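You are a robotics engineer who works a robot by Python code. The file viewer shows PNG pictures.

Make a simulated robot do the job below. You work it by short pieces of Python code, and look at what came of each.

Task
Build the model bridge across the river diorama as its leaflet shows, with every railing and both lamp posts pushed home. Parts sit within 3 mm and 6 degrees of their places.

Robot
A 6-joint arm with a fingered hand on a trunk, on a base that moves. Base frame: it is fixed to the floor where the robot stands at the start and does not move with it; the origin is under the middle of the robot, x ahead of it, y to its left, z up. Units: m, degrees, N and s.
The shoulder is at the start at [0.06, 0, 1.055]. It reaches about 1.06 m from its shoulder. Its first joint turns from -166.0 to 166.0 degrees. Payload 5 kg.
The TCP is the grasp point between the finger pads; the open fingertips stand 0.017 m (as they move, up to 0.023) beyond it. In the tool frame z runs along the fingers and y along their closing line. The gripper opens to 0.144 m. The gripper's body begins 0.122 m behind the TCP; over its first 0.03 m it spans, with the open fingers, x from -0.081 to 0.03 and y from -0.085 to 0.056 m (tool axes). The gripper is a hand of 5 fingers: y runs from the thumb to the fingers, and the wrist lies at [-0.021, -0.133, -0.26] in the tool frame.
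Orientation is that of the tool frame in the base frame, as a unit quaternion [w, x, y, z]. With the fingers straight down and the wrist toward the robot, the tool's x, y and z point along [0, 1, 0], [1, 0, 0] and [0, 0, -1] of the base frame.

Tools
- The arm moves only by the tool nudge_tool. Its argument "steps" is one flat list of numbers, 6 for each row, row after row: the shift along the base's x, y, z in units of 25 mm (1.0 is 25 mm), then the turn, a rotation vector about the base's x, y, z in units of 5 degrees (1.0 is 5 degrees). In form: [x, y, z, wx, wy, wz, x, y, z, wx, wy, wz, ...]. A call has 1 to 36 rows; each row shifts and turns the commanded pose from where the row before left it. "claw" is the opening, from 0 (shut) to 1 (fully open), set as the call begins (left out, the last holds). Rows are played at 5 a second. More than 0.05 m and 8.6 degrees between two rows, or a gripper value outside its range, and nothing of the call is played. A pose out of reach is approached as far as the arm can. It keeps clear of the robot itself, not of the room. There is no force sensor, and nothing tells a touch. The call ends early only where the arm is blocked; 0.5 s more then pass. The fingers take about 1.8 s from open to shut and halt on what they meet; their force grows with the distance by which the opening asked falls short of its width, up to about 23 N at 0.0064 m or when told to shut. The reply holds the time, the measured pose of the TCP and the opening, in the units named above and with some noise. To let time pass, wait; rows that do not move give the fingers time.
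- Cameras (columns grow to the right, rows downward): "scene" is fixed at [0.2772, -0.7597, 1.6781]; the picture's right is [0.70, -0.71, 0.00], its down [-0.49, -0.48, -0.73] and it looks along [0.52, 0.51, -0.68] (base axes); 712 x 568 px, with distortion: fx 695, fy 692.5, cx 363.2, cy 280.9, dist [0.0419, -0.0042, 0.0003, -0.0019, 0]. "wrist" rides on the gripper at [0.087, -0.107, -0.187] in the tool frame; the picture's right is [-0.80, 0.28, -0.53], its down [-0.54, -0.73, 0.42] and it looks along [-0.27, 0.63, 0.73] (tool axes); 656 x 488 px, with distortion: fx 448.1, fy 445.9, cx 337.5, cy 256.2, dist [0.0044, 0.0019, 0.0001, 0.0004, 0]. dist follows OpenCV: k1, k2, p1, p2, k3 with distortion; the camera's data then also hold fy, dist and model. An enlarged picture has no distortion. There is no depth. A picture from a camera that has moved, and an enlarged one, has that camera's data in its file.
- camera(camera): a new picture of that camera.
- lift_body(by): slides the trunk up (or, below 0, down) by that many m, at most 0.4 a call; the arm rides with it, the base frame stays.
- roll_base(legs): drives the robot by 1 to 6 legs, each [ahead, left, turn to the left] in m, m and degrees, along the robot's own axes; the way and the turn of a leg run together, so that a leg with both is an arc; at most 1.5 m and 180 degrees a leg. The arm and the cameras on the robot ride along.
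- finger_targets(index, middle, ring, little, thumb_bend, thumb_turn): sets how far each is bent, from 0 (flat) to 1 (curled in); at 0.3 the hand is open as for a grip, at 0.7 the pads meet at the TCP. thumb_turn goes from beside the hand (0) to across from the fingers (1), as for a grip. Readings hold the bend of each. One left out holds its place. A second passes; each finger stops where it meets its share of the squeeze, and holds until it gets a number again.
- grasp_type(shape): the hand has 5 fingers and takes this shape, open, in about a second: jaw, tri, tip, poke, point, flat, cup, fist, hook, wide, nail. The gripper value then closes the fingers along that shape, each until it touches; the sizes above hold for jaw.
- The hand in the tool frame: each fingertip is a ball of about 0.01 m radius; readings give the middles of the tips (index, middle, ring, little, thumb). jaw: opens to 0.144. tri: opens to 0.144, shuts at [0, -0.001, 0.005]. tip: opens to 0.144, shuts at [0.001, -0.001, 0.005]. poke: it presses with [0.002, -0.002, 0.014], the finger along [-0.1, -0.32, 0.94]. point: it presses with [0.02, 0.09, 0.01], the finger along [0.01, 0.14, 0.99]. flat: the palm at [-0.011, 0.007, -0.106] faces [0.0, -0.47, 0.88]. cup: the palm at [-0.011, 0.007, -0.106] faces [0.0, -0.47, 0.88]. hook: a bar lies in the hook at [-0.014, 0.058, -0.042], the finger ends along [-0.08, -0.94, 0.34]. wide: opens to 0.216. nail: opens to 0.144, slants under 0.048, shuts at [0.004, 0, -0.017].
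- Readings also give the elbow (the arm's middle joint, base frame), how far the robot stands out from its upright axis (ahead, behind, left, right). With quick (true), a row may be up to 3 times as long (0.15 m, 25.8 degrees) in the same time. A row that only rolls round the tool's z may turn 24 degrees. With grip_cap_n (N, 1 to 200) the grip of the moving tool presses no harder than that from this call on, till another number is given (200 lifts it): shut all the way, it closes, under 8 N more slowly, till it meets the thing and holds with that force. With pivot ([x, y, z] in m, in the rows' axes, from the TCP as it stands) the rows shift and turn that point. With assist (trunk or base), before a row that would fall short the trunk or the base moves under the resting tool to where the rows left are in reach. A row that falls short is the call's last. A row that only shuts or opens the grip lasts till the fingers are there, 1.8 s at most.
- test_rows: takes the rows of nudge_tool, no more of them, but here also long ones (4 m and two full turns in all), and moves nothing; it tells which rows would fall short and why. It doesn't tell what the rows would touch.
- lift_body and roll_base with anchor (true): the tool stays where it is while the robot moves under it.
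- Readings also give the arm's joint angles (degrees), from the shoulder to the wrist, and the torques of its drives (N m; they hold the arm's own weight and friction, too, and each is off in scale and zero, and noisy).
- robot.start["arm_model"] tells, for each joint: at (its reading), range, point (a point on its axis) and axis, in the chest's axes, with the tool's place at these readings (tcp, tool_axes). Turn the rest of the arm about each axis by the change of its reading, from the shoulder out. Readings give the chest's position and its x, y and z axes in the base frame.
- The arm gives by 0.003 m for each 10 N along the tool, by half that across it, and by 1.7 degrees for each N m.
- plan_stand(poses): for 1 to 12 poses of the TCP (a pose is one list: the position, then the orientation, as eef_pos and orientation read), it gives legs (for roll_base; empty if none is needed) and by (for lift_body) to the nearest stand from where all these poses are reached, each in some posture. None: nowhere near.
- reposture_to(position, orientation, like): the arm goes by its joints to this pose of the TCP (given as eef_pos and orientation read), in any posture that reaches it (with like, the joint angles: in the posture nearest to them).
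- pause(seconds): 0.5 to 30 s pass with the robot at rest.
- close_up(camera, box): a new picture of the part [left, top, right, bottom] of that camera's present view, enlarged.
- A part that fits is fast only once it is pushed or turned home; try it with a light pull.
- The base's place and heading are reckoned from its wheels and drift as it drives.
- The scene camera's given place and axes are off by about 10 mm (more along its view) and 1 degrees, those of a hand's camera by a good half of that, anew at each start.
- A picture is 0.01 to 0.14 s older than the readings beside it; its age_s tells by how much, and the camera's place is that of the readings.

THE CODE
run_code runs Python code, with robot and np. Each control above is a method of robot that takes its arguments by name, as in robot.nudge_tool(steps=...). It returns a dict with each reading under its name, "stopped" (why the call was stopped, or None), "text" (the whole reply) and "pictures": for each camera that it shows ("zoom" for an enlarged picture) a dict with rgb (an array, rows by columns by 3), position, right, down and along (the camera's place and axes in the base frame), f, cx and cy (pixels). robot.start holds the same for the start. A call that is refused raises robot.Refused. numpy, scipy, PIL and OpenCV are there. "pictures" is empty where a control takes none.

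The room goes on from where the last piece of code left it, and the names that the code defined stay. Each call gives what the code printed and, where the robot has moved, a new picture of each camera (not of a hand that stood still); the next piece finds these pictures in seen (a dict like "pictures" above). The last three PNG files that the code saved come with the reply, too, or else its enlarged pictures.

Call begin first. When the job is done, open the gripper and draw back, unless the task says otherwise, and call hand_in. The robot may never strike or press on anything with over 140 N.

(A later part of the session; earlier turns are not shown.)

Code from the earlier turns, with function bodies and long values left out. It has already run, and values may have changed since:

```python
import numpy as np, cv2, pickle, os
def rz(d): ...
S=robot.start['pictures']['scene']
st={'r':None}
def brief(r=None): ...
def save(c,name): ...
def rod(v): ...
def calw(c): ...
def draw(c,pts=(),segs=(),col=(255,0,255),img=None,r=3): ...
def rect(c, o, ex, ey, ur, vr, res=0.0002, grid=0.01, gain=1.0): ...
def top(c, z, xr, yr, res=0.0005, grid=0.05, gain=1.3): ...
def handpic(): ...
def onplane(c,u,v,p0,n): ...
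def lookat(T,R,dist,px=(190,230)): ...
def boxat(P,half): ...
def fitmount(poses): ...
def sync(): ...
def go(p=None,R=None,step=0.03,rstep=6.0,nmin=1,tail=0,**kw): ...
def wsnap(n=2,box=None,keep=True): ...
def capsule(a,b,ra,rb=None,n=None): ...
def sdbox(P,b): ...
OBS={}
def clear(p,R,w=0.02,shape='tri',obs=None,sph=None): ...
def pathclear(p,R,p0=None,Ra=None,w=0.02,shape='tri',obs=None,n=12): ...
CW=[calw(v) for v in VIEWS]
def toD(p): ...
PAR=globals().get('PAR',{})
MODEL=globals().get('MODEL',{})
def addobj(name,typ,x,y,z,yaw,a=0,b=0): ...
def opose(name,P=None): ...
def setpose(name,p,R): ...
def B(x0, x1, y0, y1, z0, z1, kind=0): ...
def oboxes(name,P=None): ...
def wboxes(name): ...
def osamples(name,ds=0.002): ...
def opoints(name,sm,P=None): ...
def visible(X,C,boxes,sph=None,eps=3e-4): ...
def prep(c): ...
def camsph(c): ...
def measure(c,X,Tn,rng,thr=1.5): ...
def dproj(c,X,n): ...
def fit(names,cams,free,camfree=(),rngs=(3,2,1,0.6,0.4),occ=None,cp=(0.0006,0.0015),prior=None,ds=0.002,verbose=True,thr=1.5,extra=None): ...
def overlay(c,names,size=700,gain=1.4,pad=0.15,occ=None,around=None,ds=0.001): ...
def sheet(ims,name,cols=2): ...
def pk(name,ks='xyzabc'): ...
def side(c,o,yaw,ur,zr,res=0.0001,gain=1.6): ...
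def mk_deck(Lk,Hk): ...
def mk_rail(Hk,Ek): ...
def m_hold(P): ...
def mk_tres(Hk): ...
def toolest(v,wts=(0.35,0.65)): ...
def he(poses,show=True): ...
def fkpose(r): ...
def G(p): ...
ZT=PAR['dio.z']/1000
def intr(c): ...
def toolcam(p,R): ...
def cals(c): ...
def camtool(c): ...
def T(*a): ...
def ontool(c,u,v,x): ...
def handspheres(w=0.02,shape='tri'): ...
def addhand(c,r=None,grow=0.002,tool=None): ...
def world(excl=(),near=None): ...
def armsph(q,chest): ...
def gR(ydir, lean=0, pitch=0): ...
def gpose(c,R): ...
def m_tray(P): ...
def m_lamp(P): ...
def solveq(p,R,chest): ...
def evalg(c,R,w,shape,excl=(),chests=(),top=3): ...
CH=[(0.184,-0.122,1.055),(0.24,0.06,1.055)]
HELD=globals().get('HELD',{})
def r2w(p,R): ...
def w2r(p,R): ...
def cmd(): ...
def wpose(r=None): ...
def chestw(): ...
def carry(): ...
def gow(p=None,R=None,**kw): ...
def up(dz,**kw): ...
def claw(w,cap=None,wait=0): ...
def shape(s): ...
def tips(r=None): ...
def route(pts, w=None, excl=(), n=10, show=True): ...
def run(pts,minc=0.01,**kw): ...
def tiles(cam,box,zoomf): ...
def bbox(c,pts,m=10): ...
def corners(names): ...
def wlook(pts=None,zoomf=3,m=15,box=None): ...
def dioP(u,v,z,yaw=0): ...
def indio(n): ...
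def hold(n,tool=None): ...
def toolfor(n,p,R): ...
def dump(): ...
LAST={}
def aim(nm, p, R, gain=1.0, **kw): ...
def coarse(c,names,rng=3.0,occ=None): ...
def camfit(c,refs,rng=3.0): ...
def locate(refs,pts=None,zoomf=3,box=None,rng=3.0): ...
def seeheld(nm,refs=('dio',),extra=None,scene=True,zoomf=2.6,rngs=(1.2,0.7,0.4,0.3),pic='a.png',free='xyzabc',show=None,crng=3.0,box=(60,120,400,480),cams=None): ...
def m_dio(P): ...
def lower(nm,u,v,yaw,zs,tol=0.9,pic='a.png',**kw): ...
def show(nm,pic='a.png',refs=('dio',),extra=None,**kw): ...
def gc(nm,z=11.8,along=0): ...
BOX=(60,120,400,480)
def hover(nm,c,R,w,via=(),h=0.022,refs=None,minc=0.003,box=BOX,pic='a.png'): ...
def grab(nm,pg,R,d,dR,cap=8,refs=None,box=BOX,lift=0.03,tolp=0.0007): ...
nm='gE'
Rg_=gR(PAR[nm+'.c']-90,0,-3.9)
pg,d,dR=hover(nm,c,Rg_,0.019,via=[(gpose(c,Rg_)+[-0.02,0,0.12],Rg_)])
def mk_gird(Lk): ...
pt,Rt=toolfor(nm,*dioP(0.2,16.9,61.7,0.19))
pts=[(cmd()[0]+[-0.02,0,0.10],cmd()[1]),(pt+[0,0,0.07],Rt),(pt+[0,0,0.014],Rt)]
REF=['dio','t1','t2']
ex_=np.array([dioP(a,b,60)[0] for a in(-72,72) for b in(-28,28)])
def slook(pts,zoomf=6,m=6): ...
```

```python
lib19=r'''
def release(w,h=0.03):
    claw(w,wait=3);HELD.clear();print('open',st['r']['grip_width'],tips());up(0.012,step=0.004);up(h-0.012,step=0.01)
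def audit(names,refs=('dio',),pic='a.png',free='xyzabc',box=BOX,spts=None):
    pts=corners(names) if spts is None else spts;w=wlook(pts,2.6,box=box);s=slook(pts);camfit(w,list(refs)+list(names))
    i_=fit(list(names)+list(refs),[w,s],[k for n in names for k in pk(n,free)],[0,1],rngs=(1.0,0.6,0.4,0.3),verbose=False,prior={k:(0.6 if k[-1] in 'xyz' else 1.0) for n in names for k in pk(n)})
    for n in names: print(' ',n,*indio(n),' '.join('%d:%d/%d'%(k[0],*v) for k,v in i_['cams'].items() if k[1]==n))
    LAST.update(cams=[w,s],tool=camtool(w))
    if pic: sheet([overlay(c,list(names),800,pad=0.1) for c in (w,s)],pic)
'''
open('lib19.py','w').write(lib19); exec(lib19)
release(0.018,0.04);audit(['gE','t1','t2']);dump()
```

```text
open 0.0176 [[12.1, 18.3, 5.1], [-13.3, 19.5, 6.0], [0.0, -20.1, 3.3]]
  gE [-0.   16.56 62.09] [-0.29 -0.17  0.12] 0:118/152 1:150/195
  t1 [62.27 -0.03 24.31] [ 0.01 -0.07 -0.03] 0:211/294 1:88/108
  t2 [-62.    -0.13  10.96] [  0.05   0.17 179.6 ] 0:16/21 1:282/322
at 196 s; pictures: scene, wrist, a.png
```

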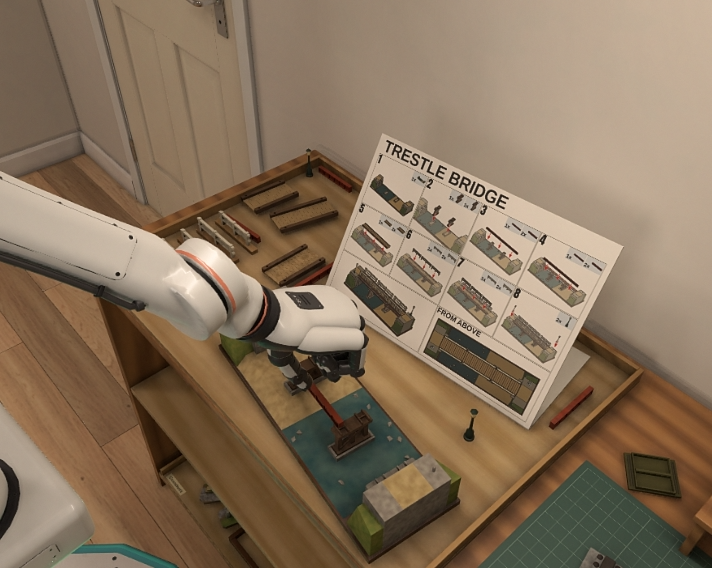

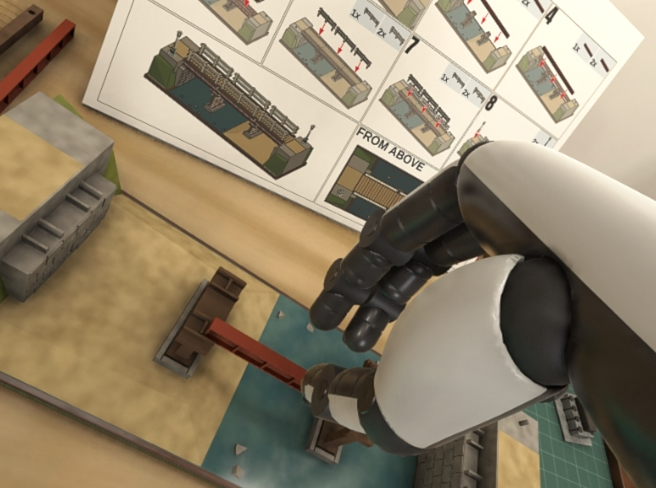

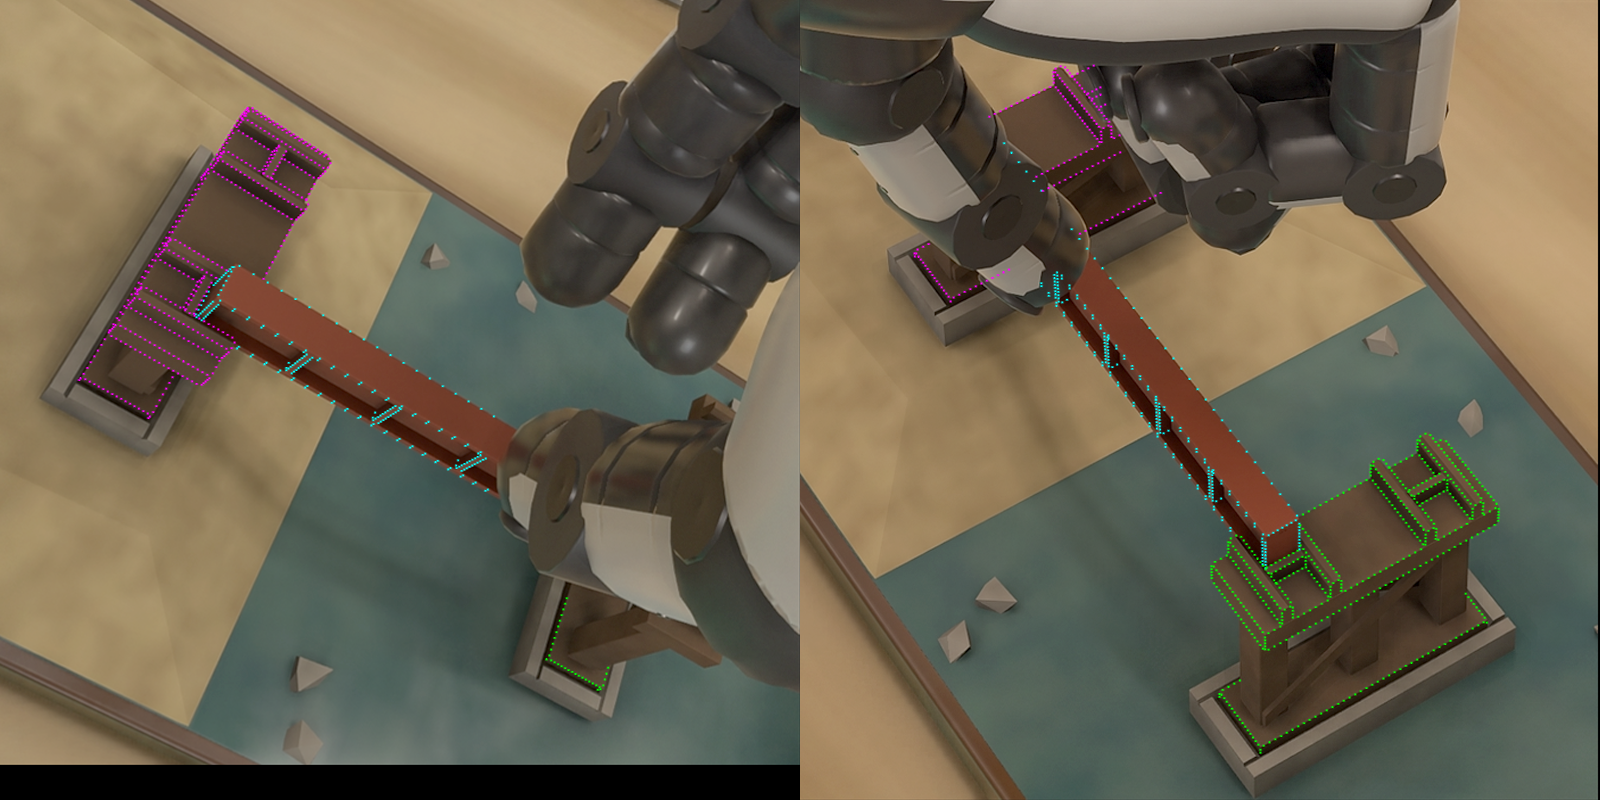

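```python
up(0.06);shape('tip');claw(0.114,wait=1);print(tips())
nm='gF';TIP=np.array([0.0,-0.0005,0.0055]);c=gc(nm,11.3)
for lean in (6,9,12): print(lean,evalg(c,gR(PAR[nm+'.c'],lean,-0.5),0.114,'tip',[nm],CH[:1],4))
for cc in ([0.822,-0.353,0.8213],[0.815,-0.37,0.8213]):
  for yd in(-95,85): print(cc,yd,evalg(cc,gR(yd,9,-0.5),0.114,'tip',[nm],CH[:1],4))
Rg_=gR(PAR[nm+'.c'],9,-0.5);pg=gpose(c,Rg_)
route([(np.array([0.76,-0.50,1.02]),Rg_),(np.array([0.86,-0.62,0.98]),Rg_),(pg+[-0.01,-0.02,0.06],Rg_),(pg+[0,-0.003,0.022],Rg_),(pg,Rg_)],excl=[nm])
```

```text
[[0.2, 67.0, 5.7], [-12.5, -6.1, -66.3], [-0.2, -69.0, 3.7]]
6 tray:1.7 leaf:9.9 l2:89.9 wall:100.4 | [40, 71, 31, 15, 62, -65] e0 arm81
9 tray:1.7 leaf:9.9 l2:89.9 wall:100.3 | [41, 77, 21, 14, 69, -64] e0 arm85
12 tray:1.7 leaf:9.9 l2:90.0 wall:100.3 | [42, 82, 12, 13, 75, -64] e4 arm91
[0.822, -0.353, 0.8213] -95 tray:1.7 t2:24.9 leaf:33.2 dio:38.9 | [10, 31, 104, -69, 56, 112] e0 arm130
[0.822, -0.353, 0.8213] 85 leaf:-5.0 tray:1.7 dio:39.8 l2:47.3 | [31, 62, 48, -9, 116, -156] e0 arm58
[0.815, -0.37, 0.8213] -95 tray:1.7 t2:21.1 l2:33.2 dio:35.8 | [12, 30, 104, -69, 54, 112] e0 arm137
[0.815, -0.37, 0.8213] 85 leaf:1.7 tray:1.7 l2:29.9 dio:36.7 | [32, 63, 46, -11, 118, -157] e0 arm65
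[ 0.76 -0.5   1.02] [49, 22, 86, 22, 64, -77] e0.0 js7 gE:97.7 t2:105.3 dio:111.9
[ 0.86 -0.62  0.98] [49, 56, 37, 12, 79, -72] e0.0 js8 leaf:72.1 dio:104.5 l2:126.3
[ 0.951 -0.593  0.887] [42, 78, 12, 9, 78, -64] e5.8 js9 leaf:36.6 tray:40.5 l2:98.4
[ 0.961 -0.576  0.849] [41, 80, 12, 10, 75, -63] e5.2 js0 tray:11.9 leaf:13.3 l2:92.3
[ 0.961 -0.573  0.827] [41, 77, 20, 14, 69, -64] e0.4 js2 tray:1.7 leaf:9.7 arm:85.4
at 199 s; pictures: scene, wrist
```

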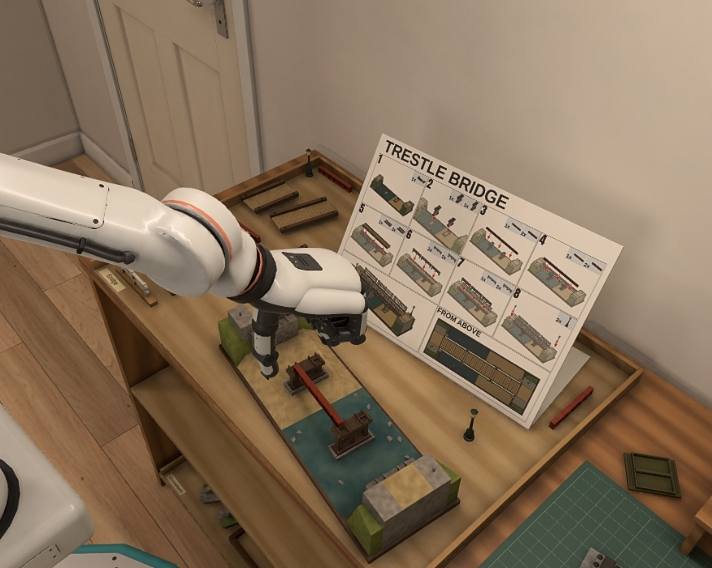

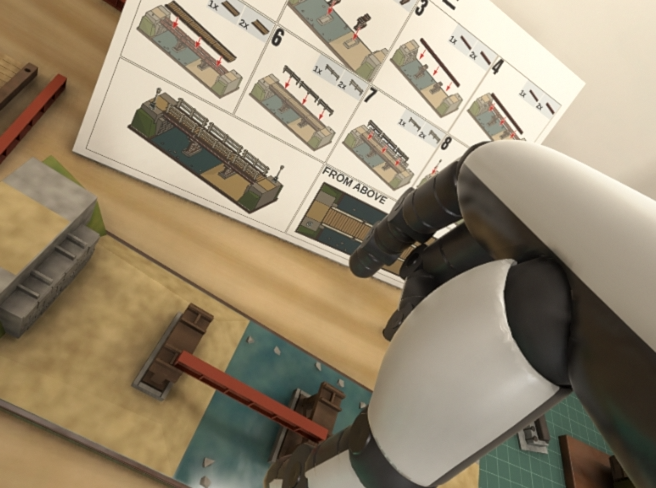

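```python
TIP=np.array([0.0,-0.001,0.0049]);Rg_=gR(PAR[nm+'.c'],6,-0.8);pg=gpose(c,Rg_)
pg,d,dR=hover(nm,c,Rg_,0.114,via=[(np.array([0.76,-0.50,1.02]),Rg_),(np.array([0.85,-0.61,0.97]),Rg_),(pg+[-0.02,-0.015,0.055],Rg_)],refs=[nm,'tray'],box=(150,170,450,488));brief()
s=slook(corners([nm]));save(overlay(s,[nm],800,pad=0.5),'b.png')
```

```text
[ 0.76 -0.5   1.02] [48, 21, 89, 22, 60, -77] e0.0 js7 gE:97.6 t2:105.2 dio:111.5
[ 0.85 -0.61  0.97] [48, 49, 51, 15, 69, -74] e0.0 js5 leaf:69.3 dio:97.8 l2:124.2
[ 0.941 -0.587  0.881] [42, 67, 32, 14, 67, -66] e0.0 js3 leaf:26.6 tray:34.8 gF:44.6
[ 0.961 -0.572  0.848] [40, 70, 30, 14, 64, -64] e0.0 js0 leaf:10.1 tray:14.0 gF:16.1
loc n156 med0.09 inl0.39 seen-cmd [-1.59  0.13  2.56] [-0.2   0.12 -0.03] read-cmd [-1.95  0.02  2.52]
tips [[0.2, 67.0, 5.7], [-12.5, -6.1, -66.3], [-0.2, -69.0, 3.7]] w 0.1168
t 206.3 pos [0.9599, -0.572, 0.8506] q [-0.03, 0.732, 0.679, 0.041] w 0.1168 J [40.0, 67.9, 0.0, 33.8, 15.2, 62.2, -64.5] stop None
at 206 s; pictures: scene, wrist, a.png, b.png
```

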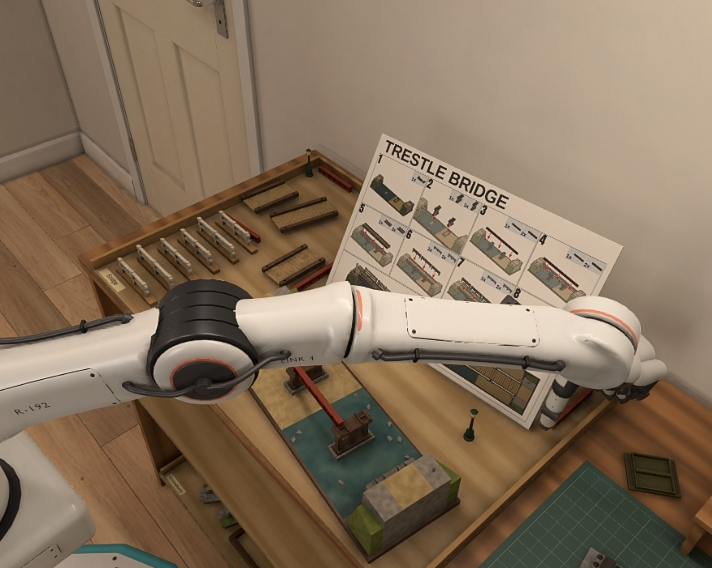

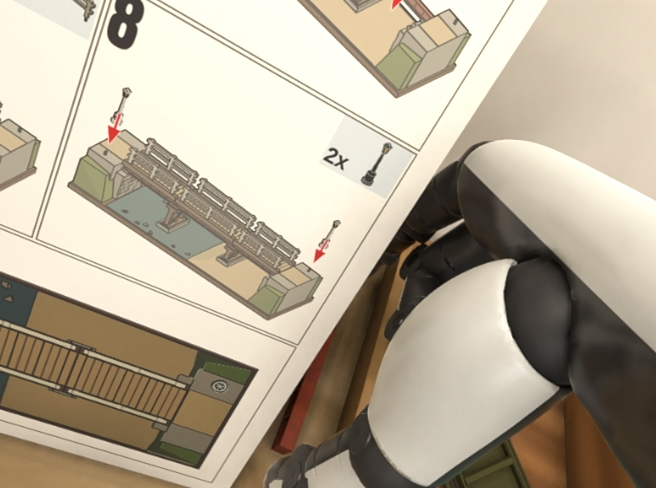

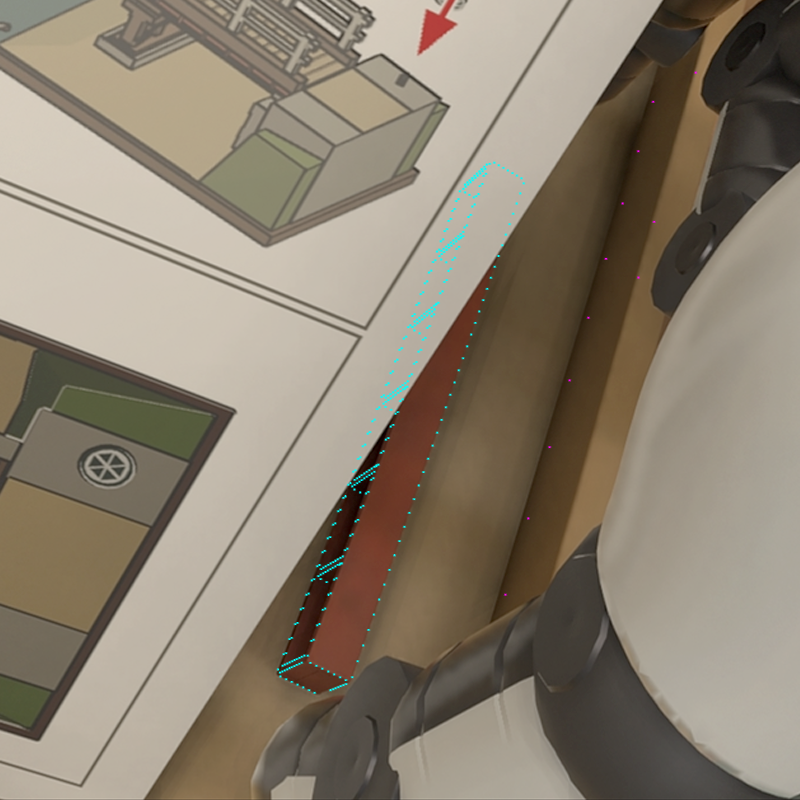

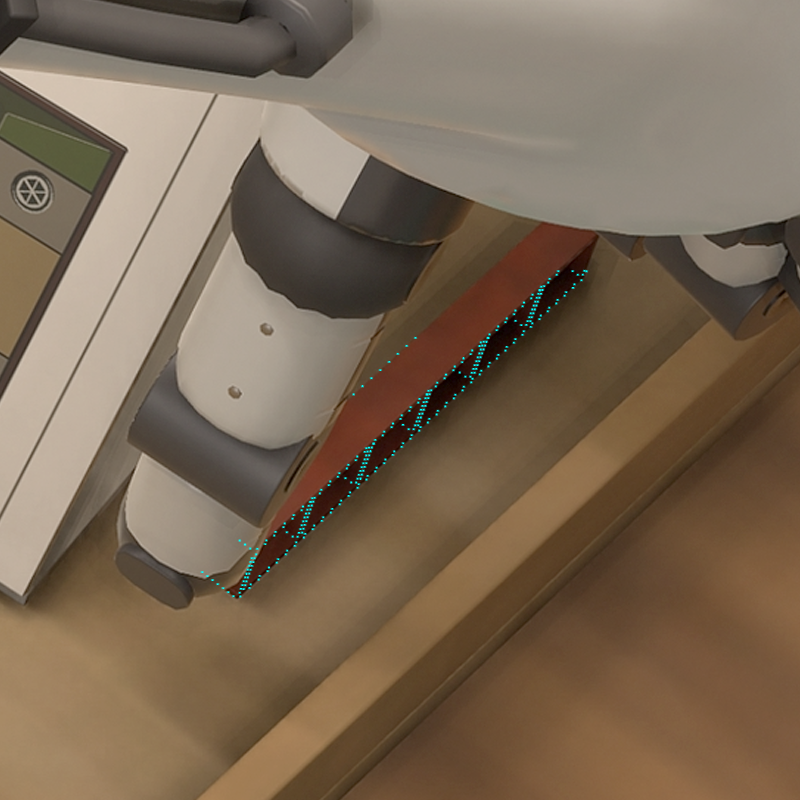

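```python
_vis0=visible
def visible(X,C,boxes,sph=None,eps=3e-4):
    return _vis0(X,C,list(boxes)+OBS['leaf'][:1],sph)
w_=wlook(None,3,box=(230,250,450,488));s=slook(corners([nm]),m=12)
sv=dict(PAR);camfit(w_,[nm,'tray'])
i_=fit([nm,'tray'],[w_,s],pk(nm,'xyc'),[0],rngs=(1.5,0.8,0.5,0.3),ds=0.001);print(i_['cams'],[round(PAR[k]-sv[k],2) for k in pk(nm,'xyc')])
tp=camtool(w_);d=tp[0]-cmd()[0];dR=tp[1]@cmd()[1].T;print(d*1000)
th=tp[0]+tp[1]@np.array(st['r']['fingertips'][4])
im=draw(s,[th],r=0.0105*s['f']/np.linalg.norm(th-s['position']));s2=dict(s);s2['rgb']=im
sheet([overlay(w_,[nm,'tray'],800,pad=0.2,around=corners([nm])),overlay(s2,[nm,'tray'],800,pad=0.4,around=corners([nm]))],'a.png')
```

```text
n 505 median mm 0.087 inl 0.68 gF.x=960.70(0.13) gF.y=-571.71(0.04) gF.c=-4.25(0.07)
{(0, 'gF'): (153, 183), (1, 'gF'): (198, 296), (0, 'tray'): (2, 12), (1, 'tray'): (3, 34)} [0.3, -0.02, 0.02]
[-1.5394  0.034   2.5303]
at 207 s; pictures: scene, wrist, a.png
```

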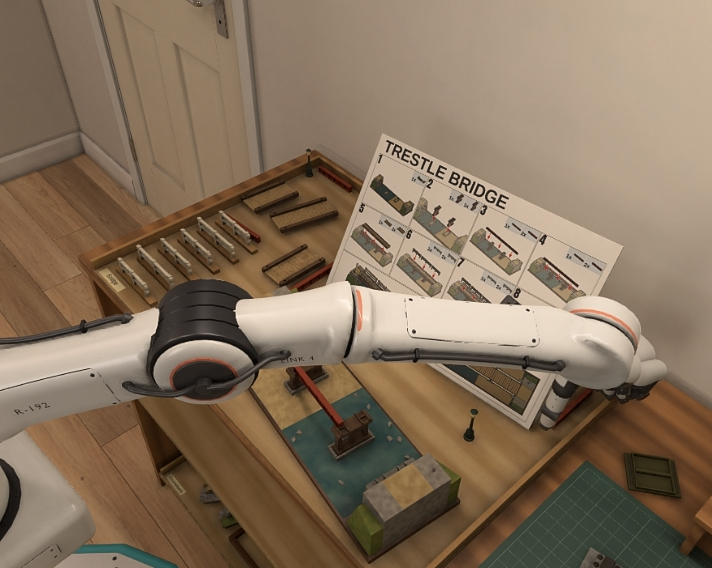

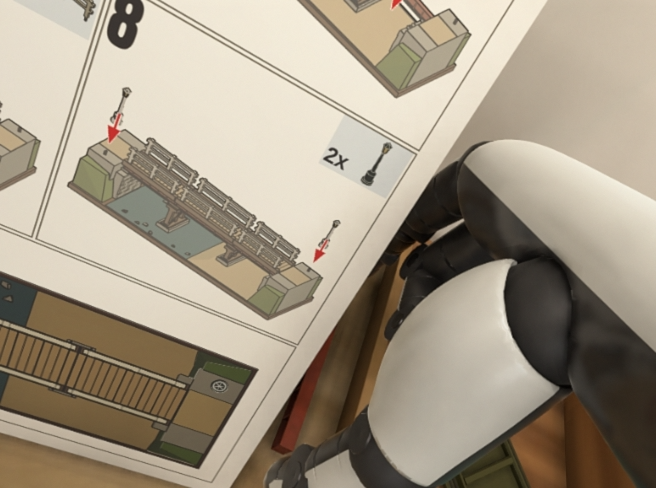

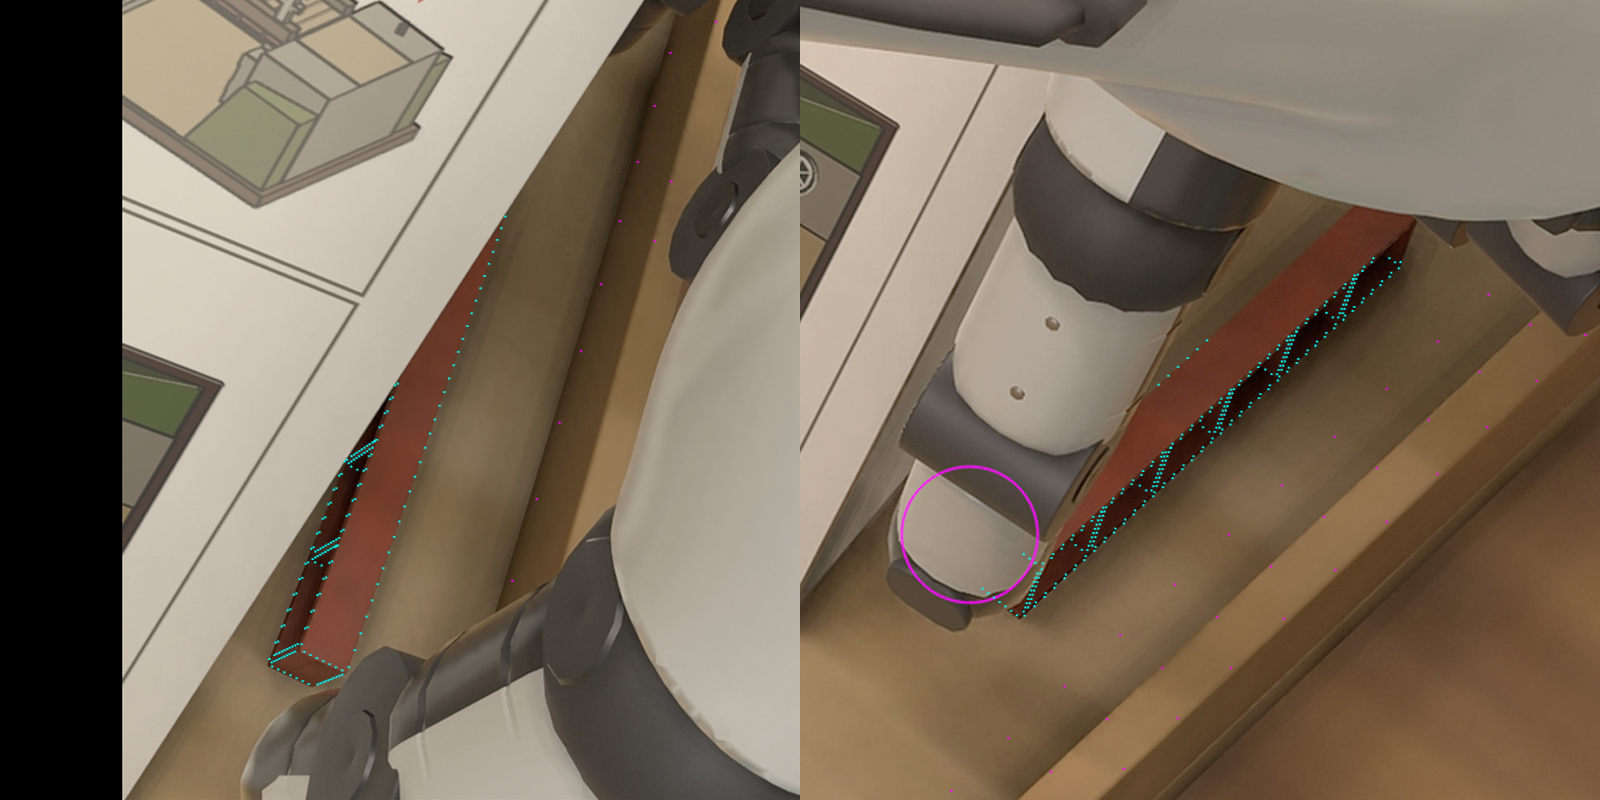

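```python
PAR['Y_W']+=7.5
c=gc(nm,11.6);pg=gpose(c,Rg_)
grab(nm,pg,Rg_,d,dR,cap=6,refs=[nm],box=(230,280,450,488),lift=0.02)
seeheld(nm,refs=[],zoomf=3,box=(230,280,450,488));
```

```text
loc n112 med0.05 inl0.80 seen-cmd [-1.31 -0.77  2.07] [-0.39  0.21 -0.16] read-cmd [-1.61 -0.9   2.04]
closed 0.0952 [[0.4, 56.4, 6.5], [-12.1, -3.7, -83.3], [1.3, -59.6, 4.4]]
gF in dio [-188.6  -315.32   20.95] [  0.24  -0.24 -81.88] | med0.06 gF0:120/158 gF1:60/105 sd [0.11, 0.07, 0.17, 0.39, 0.4, 0.13] | slip [-0.45 -0.11 -1.07] [-0.11 -0.   -0.04] | tool-cmd [-1.8 -0.7  2. ] w 0.0951
at 213 s; pictures: scene, wrist, a.png
```

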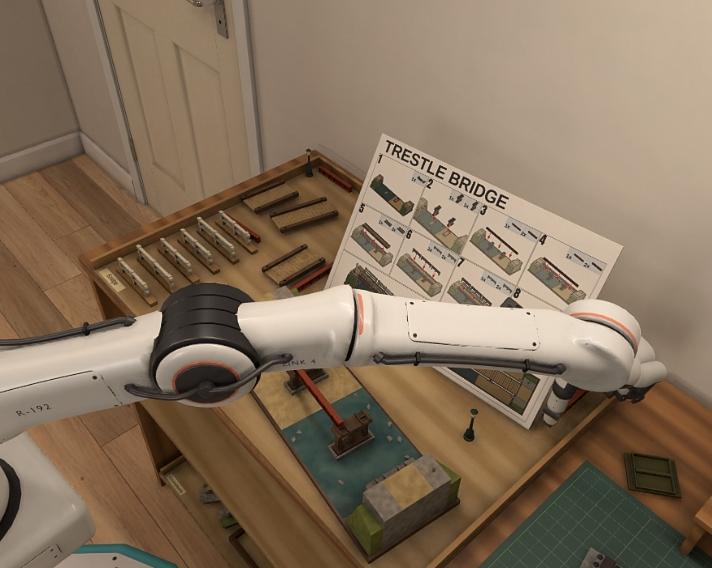

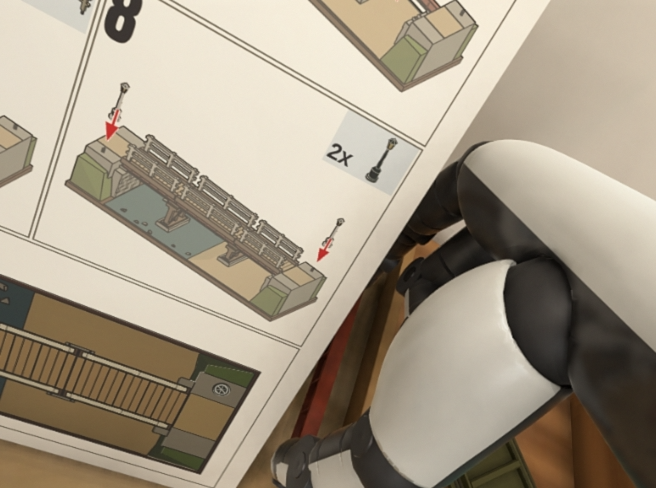

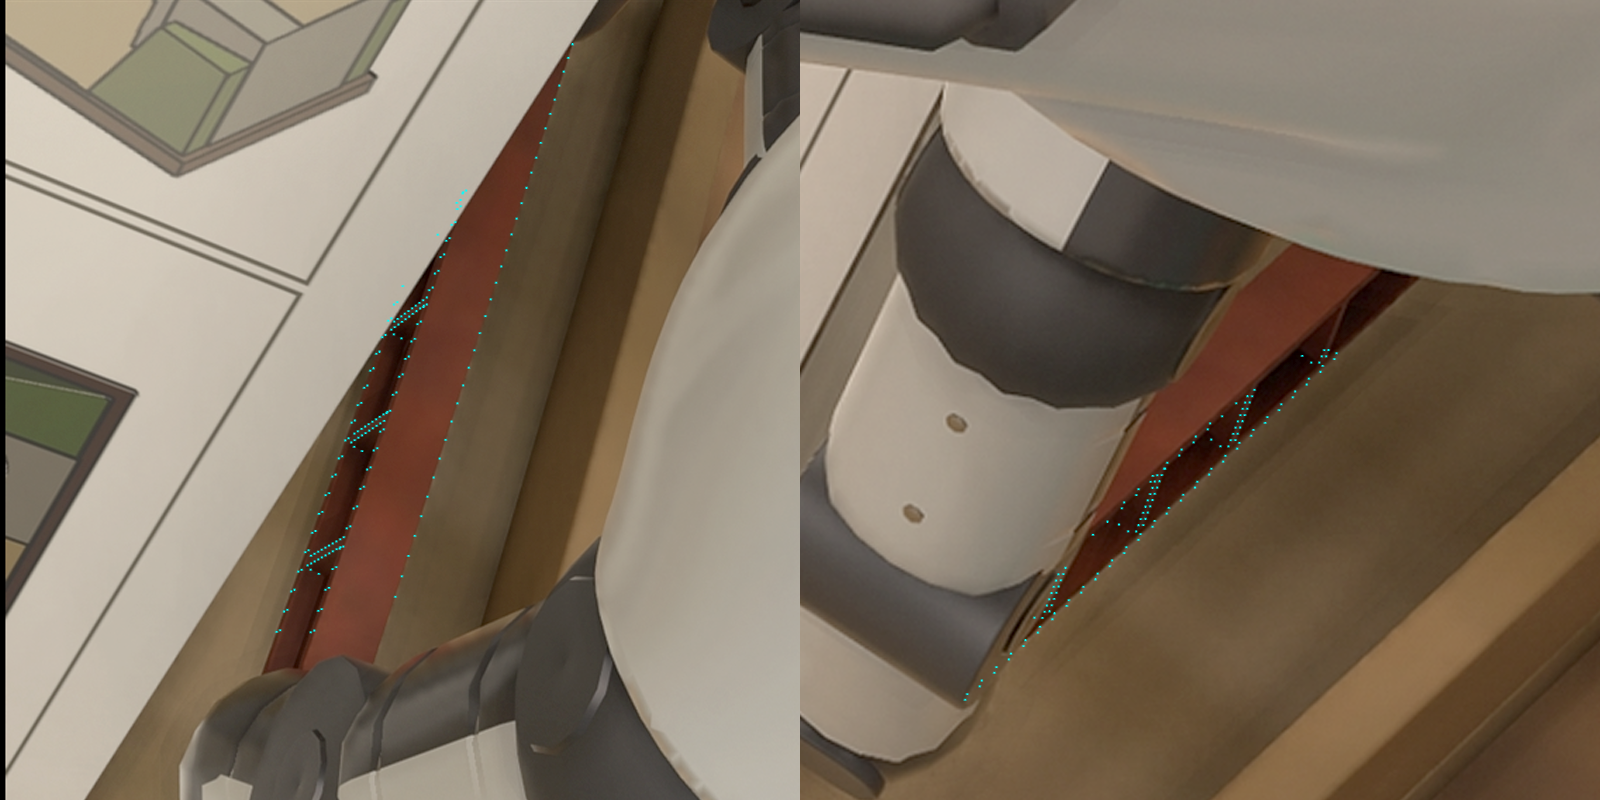

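```python
carry();R1=cmd()[1];p1=cmd()[0]
tgt=(np.array([0.818,-0.353,ZT]),rz(-96));pt,Rt=toolfor(nm,*tgt)
pts=[(p1+[-0.02,-0.015,0.035],R1),(np.array([0.84,-0.61,0.97]),R1),(np.array([0.77,-0.48,1.0]),R1),(np.array([0.76,-0.38,1.0]),gR(-50,6)),(pt+[-0.03,0,0.15],Rt),(pt+[0,0,0.07],Rt),(pt+[0,0,0.008],Rt)]
run(pts,0.005,step=0.02,rstep=4)
seeheld(nm,refs=['dio','t2','t1'],box=(150,130,450,488));print(opose(nm)[0]-tgt[0])
```

```text
[ 0.943 -0.587  0.879] [42, 66, 33, 15, 66, -66] e0.0 js1 leaf:11.7 tray:19.9 part-leaf:20.1
[ 0.84 -0.61  0.97] [49, 47, 55, 17, 69, -76] e0.0 js4 leaf:32.4 part-leaf:37.7 part-tray:41.8
[ 0.77 -0.48  1.  ] [46, 20, 92, 25, 56, -77] e0.0 js5 leaf:76.9 part-leaf:87.2 dio:90.4
[ 0.76 -0.38  1.  ] [25, 2, 115, -30, 33, 34] e0.0 js15 part-dio:99.0 dio:99.9 part-l2:106.8
[ 0.788 -0.354  0.975] [10, 16, 102, -64, 73, 89] e0.0 js10 t1:104.7 part-t1:106.5 gE:108.8
[ 0.818 -0.354  0.895] [9, 26, 100, -65, 66, 98] e0.0 js1 l2:63.9 t2:66.8 leaf:67.6
[ 0.818 -0.354  0.833] [9, 31, 101, -67, 60, 106] e0.0 js1 part-tray:8.0 tray:8.3 t2:26.5
Traceback (most recent call last):
  File "code60", line 6, in <module>
    seeheld(nm,refs=['dio','t2','t1'],box=(150,130,450,488));print(opose(nm)[0]-tgt[0])
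    ~~~~~~~^^^^^^^^^^^^^^^^^^^^^^^^^^^^^^^^^^^^^^^^^^^^^^^^^
ValueError: need at least one array to concatenate
at 228 s; pictures: scene, wrist, 626_zoom.png, 627_zoom.png, 629_zoom.png
```

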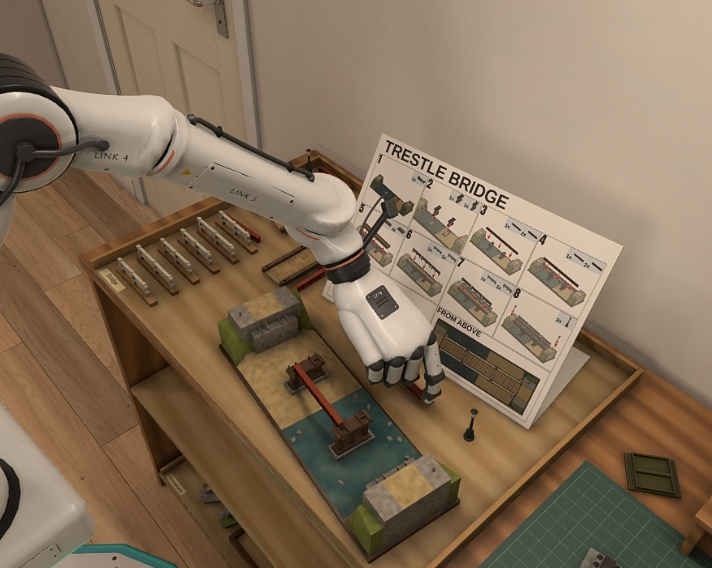

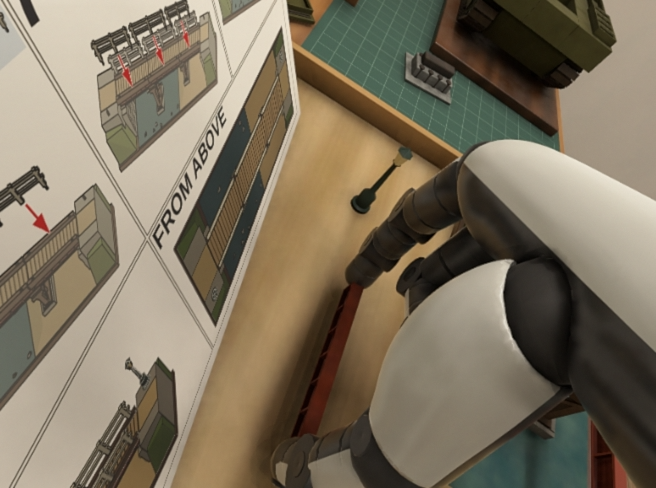

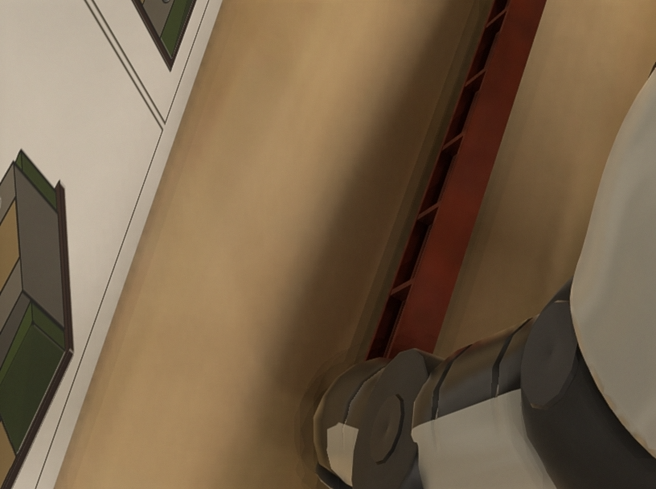

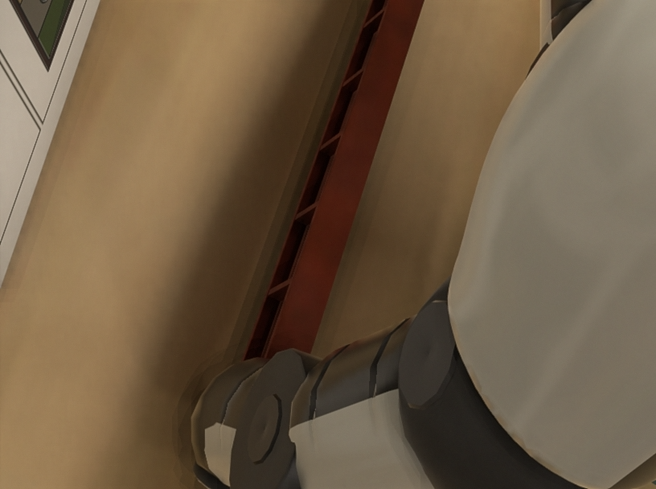

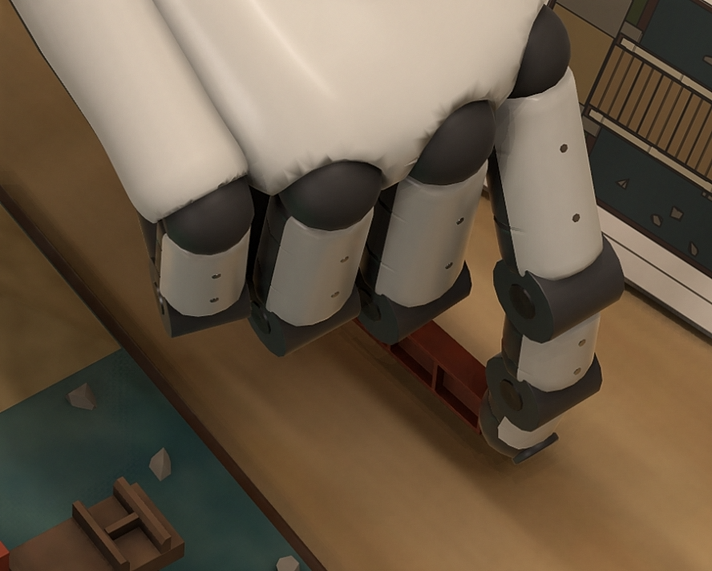

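```python
_fit0=fit
def fit(*a,**k):
    try: return _fit0(*a,**k)
    except ValueError as e: print('no edges for',a[0]);return dict(n=0,med=0,inl=0,sd={},cams={})
def setdown(nm,tgt,wopen,refs=(),box=(150,200,450,488),h=0.03):
    seeheld(nm,refs=list(refs),box=box,pic=None);print('over target',((opose(nm)[0]-tgt[0])*1000).round(1),[round(PAR[k],1) for k in pk(nm,'abc')])
    aim(nm,tgt[0]+[0,0,0.0001],tgt[1],step=0.003);seeheld(nm,refs=list(refs),box=box,pic=None);print('down',((opose(nm)[0]-tgt[0])*1000).round(1),[round(PAR[k],1) for k in pk(nm,'abc')])
    release(wopen,h);PAR[nm+'.z']=tgt[0][2]*1000;PAR[nm+'.a']=PAR[nm+'.b']=0.
    return seeheld(nm,refs=list(refs),box=box,free='xyc')
setdown(nm,tgt,0.114);print(opose(nm)[0],PAR[nm+'.c'])
```

```text
gF in dio [  -7.35 -128.11   10.69] [  -1.06   -0.89 -173.57] | med0.09 gF0:175/240 gF1:58/112 sd [0.09, 0.12, 0.19, 0.36, 0.34, 0.1] | slip [-0.14  0.76  0.87] [-0.94 -0.74 -0.43] | tool-cmd [-1.6 -1.1  3.6] w 0.0942
over target [-1.8 -1.9 10.7] [-1.1, -0.9, -96.0]
gF in dio [  -4.92 -129.83    0.18] [  -0.39    0.12 -174.01] | med0.10 gF0:168/239 gF1:65/111 sd [0.09, 0.13, 0.2, 0.38, 0.34, 0.1] | slip [-0.19 -0.28 -0.13] [ 0.3  -0.3   0.38] | tool-cmd [-1.  -1.3  3.5] w 0.0941
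down [0.4 0.1 0.2] [-0.4, 0.1, -96.4]
open 0.1112 [[-0.4, 66.7, 5.8], [-11.9, -6.3, -66.6], [-0.5, -68.1, 3.9]]
gF in dio [  -4.92 -129.49   -0.33] [   0.      0.   -174.05] | med0.17 gF0:169/236 gF1:77/135 sd [0.05, 0.1, 0.07] | slip | tool-cmd [-1.3 -0.8  3.8] w 0.1112
[ 0.8181 -0.3528  0.8096] -96.45408679493649
at 234 s; pictures: scene, wrist, a.png
```

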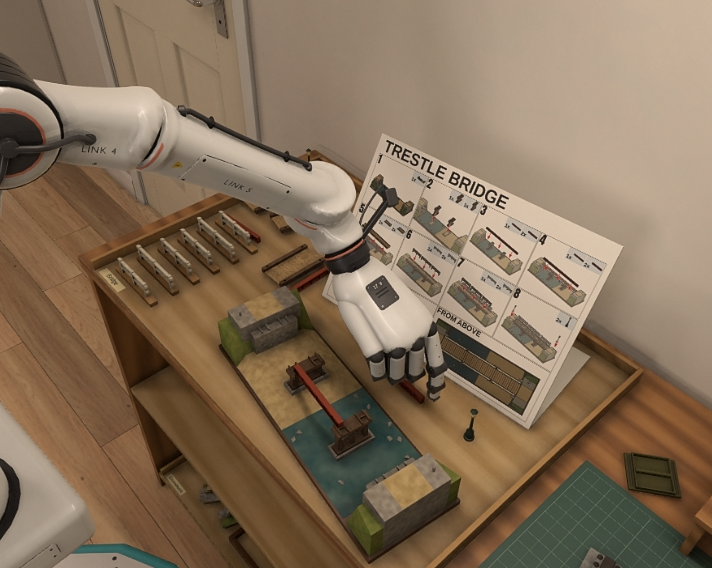

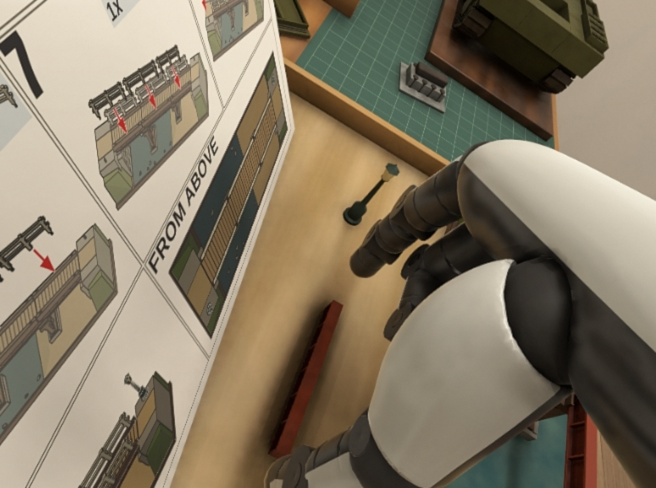

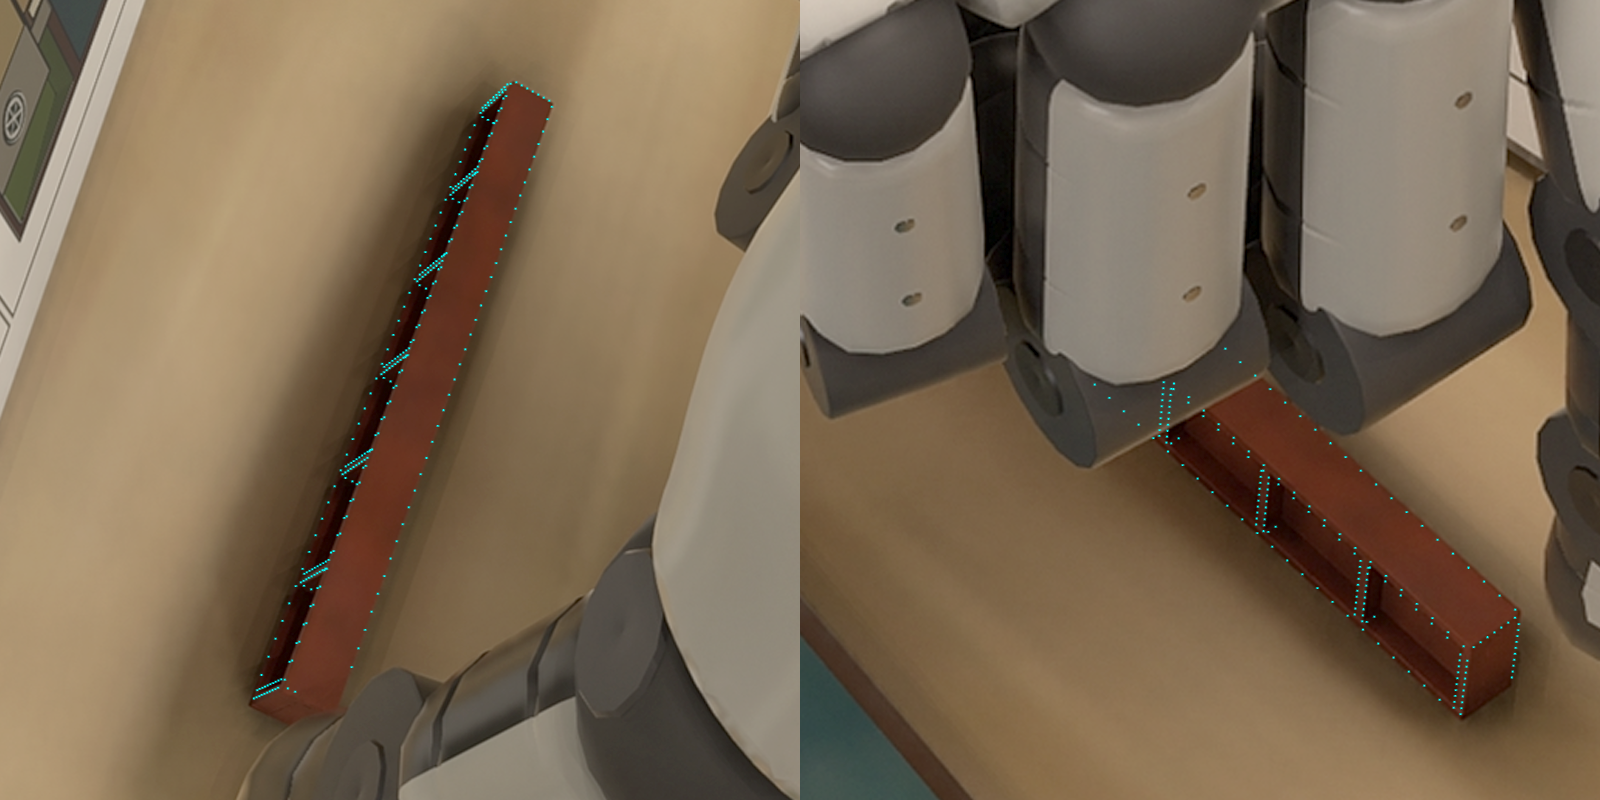

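```python
PAR[nm+'.z']=ZT*1000;PAR[nm+'.c']+=180
def pick_tri(nm,via,cap=10,z=11.6,refs=None,w=0.019):
    global TIP
    TIP=np.array([0.0,-0.0012,0.0048]);yd=(PAR[nm+'.c']-90+90)%180-90;R=gR(yd,0,-3.0);c=gc(nm,z)
    pg,d,dR=hover(nm,c,R,w,via=list(via)+[(gpose(c,R)+[-0.02,0,0.12],R)],pic=None,refs=refs)
    grab(nm,pg,R,d,dR,cap=cap,refs=refs);seeheld(nm,refs=[]);carry()
def over(nm,u,v,z,yaw,h=0.024,via=(),refs=None,extra=None):
    pt,Rt=toolfor(nm,*dioP(u,v,z,yaw));p0,R0_=cmd()
    run([(np.array([p0[0]-0.02,p0[1],max(p0[2],0.96)]),R0_)]+list(via)+[(pt+[0,0,max(0.07,h+0.02)],Rt),(pt+[0,0,h],Rt)],0.003,step=0.02)
    seeheld(nm,refs=refs,extra=extra)
up(0.04);run([(np.array([0.78,-0.35,1.0]),cmd()[1])]);shape('tri');claw(0.019)
pick_tri(nm,[(np.array([0.76,-0.35,1.0]),gR(-50,0))])
REF=['dio','t1','t2','gE'];ex_=np.array([dioP(a,b,62)[0] for a in(-172,-52) for b in(-28,28)])
over(nm,-113.7,16.9,61.7,0,refs=REF,extra=ex_)
```

```text
[ 0.78 -0.35  1.  ] [10, 13, 102, -62, 74, 87] e0.0 js1 l2:59.9 gF:66.0 t2:70.7
[ 0.76 -0.35  1.  ] [19, 2, 114, -43, 41, 43] e0.0 js7 gE:119.9 t2:121.0 t1:125.0
[ 0.799 -0.353  0.946] [30, 11, 112, 33, 28, -63] e0.0 js14 t2:91.7 leaf:96.2 t1:102.7
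[ 0.819 -0.353  0.848] [29, 23, 113, 61, 18, -87] e0.0 js4 gF:14.1 tray:22.9 leaf:29.9
loc n166 med0.03 inl0.85 seen-cmd [-1.75 -0.55  2.55] [-0.07  0.16 -0.21] read-cmd [-2.07 -0.59  2.66]
tips [[12.4, 20.2, 4.7], [-12.0, 18.7, 6.2], [-0.7, -21.6, 5.2]] w 0.018
loc n159 med0.03 inl0.92 seen-cmd [-1.04 -1.39  2.11] [-0.22  0.37 -0.43] read-cmd [-0.5  -0.55  2.25]
closed 0.0041 [[12.0, 13.5, 4.8], [-11.3, 11.1, 6.7], [0.2, -12.3, 4.0]]
gF in dio [  -5.77 -130.95   31.9 ] [0.94 0.84 3.16] | med0.14 gF0:100/127 gF1:79/159 sd [0.13, 0.22, 0.27, 0.6, 0.59, 0.37] | slip [ 0.15  0.58 -0.89] [ 1.46 -0.97  3.11] | tool-cmd [-0.5 -2.6  3.1] w 0.0041
[ 0.8   -0.352  0.96 ] [30, 10, 112, 31, 29, -62] e0.0 js4 part-tray:38.8 tray:39.7 leaf:44.7
[ 0.652 -0.428  0.957] [50, 0, 125, 43, 39, -91] e0.0 js3 part-dio:52.2 part-gE:56.4 dio:64.1
[ 0.652 -0.428  0.911] [50, 4, 128, 54, 35, -101] e0.0 js1 part-dio:6.3 part-gE:10.7 part-t2:18.9
gF in dio [-116.57   17.3    87.45] [-2.03  0.06 -0.52] | med0.07 gF0:104/121 gF1:114/148 dio0:231/296 dio1:242/282 sd [0.11, 0.18, 0.22, 0.36, 0.49, 0.27] | slip [-0.7   0.4   2.52] [-2.15  0.07  0.39] | tool-cmd [-1.4 -1.9  4.2] w 0.0018
at 259 s; pictures: scene, wrist, a.png
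```

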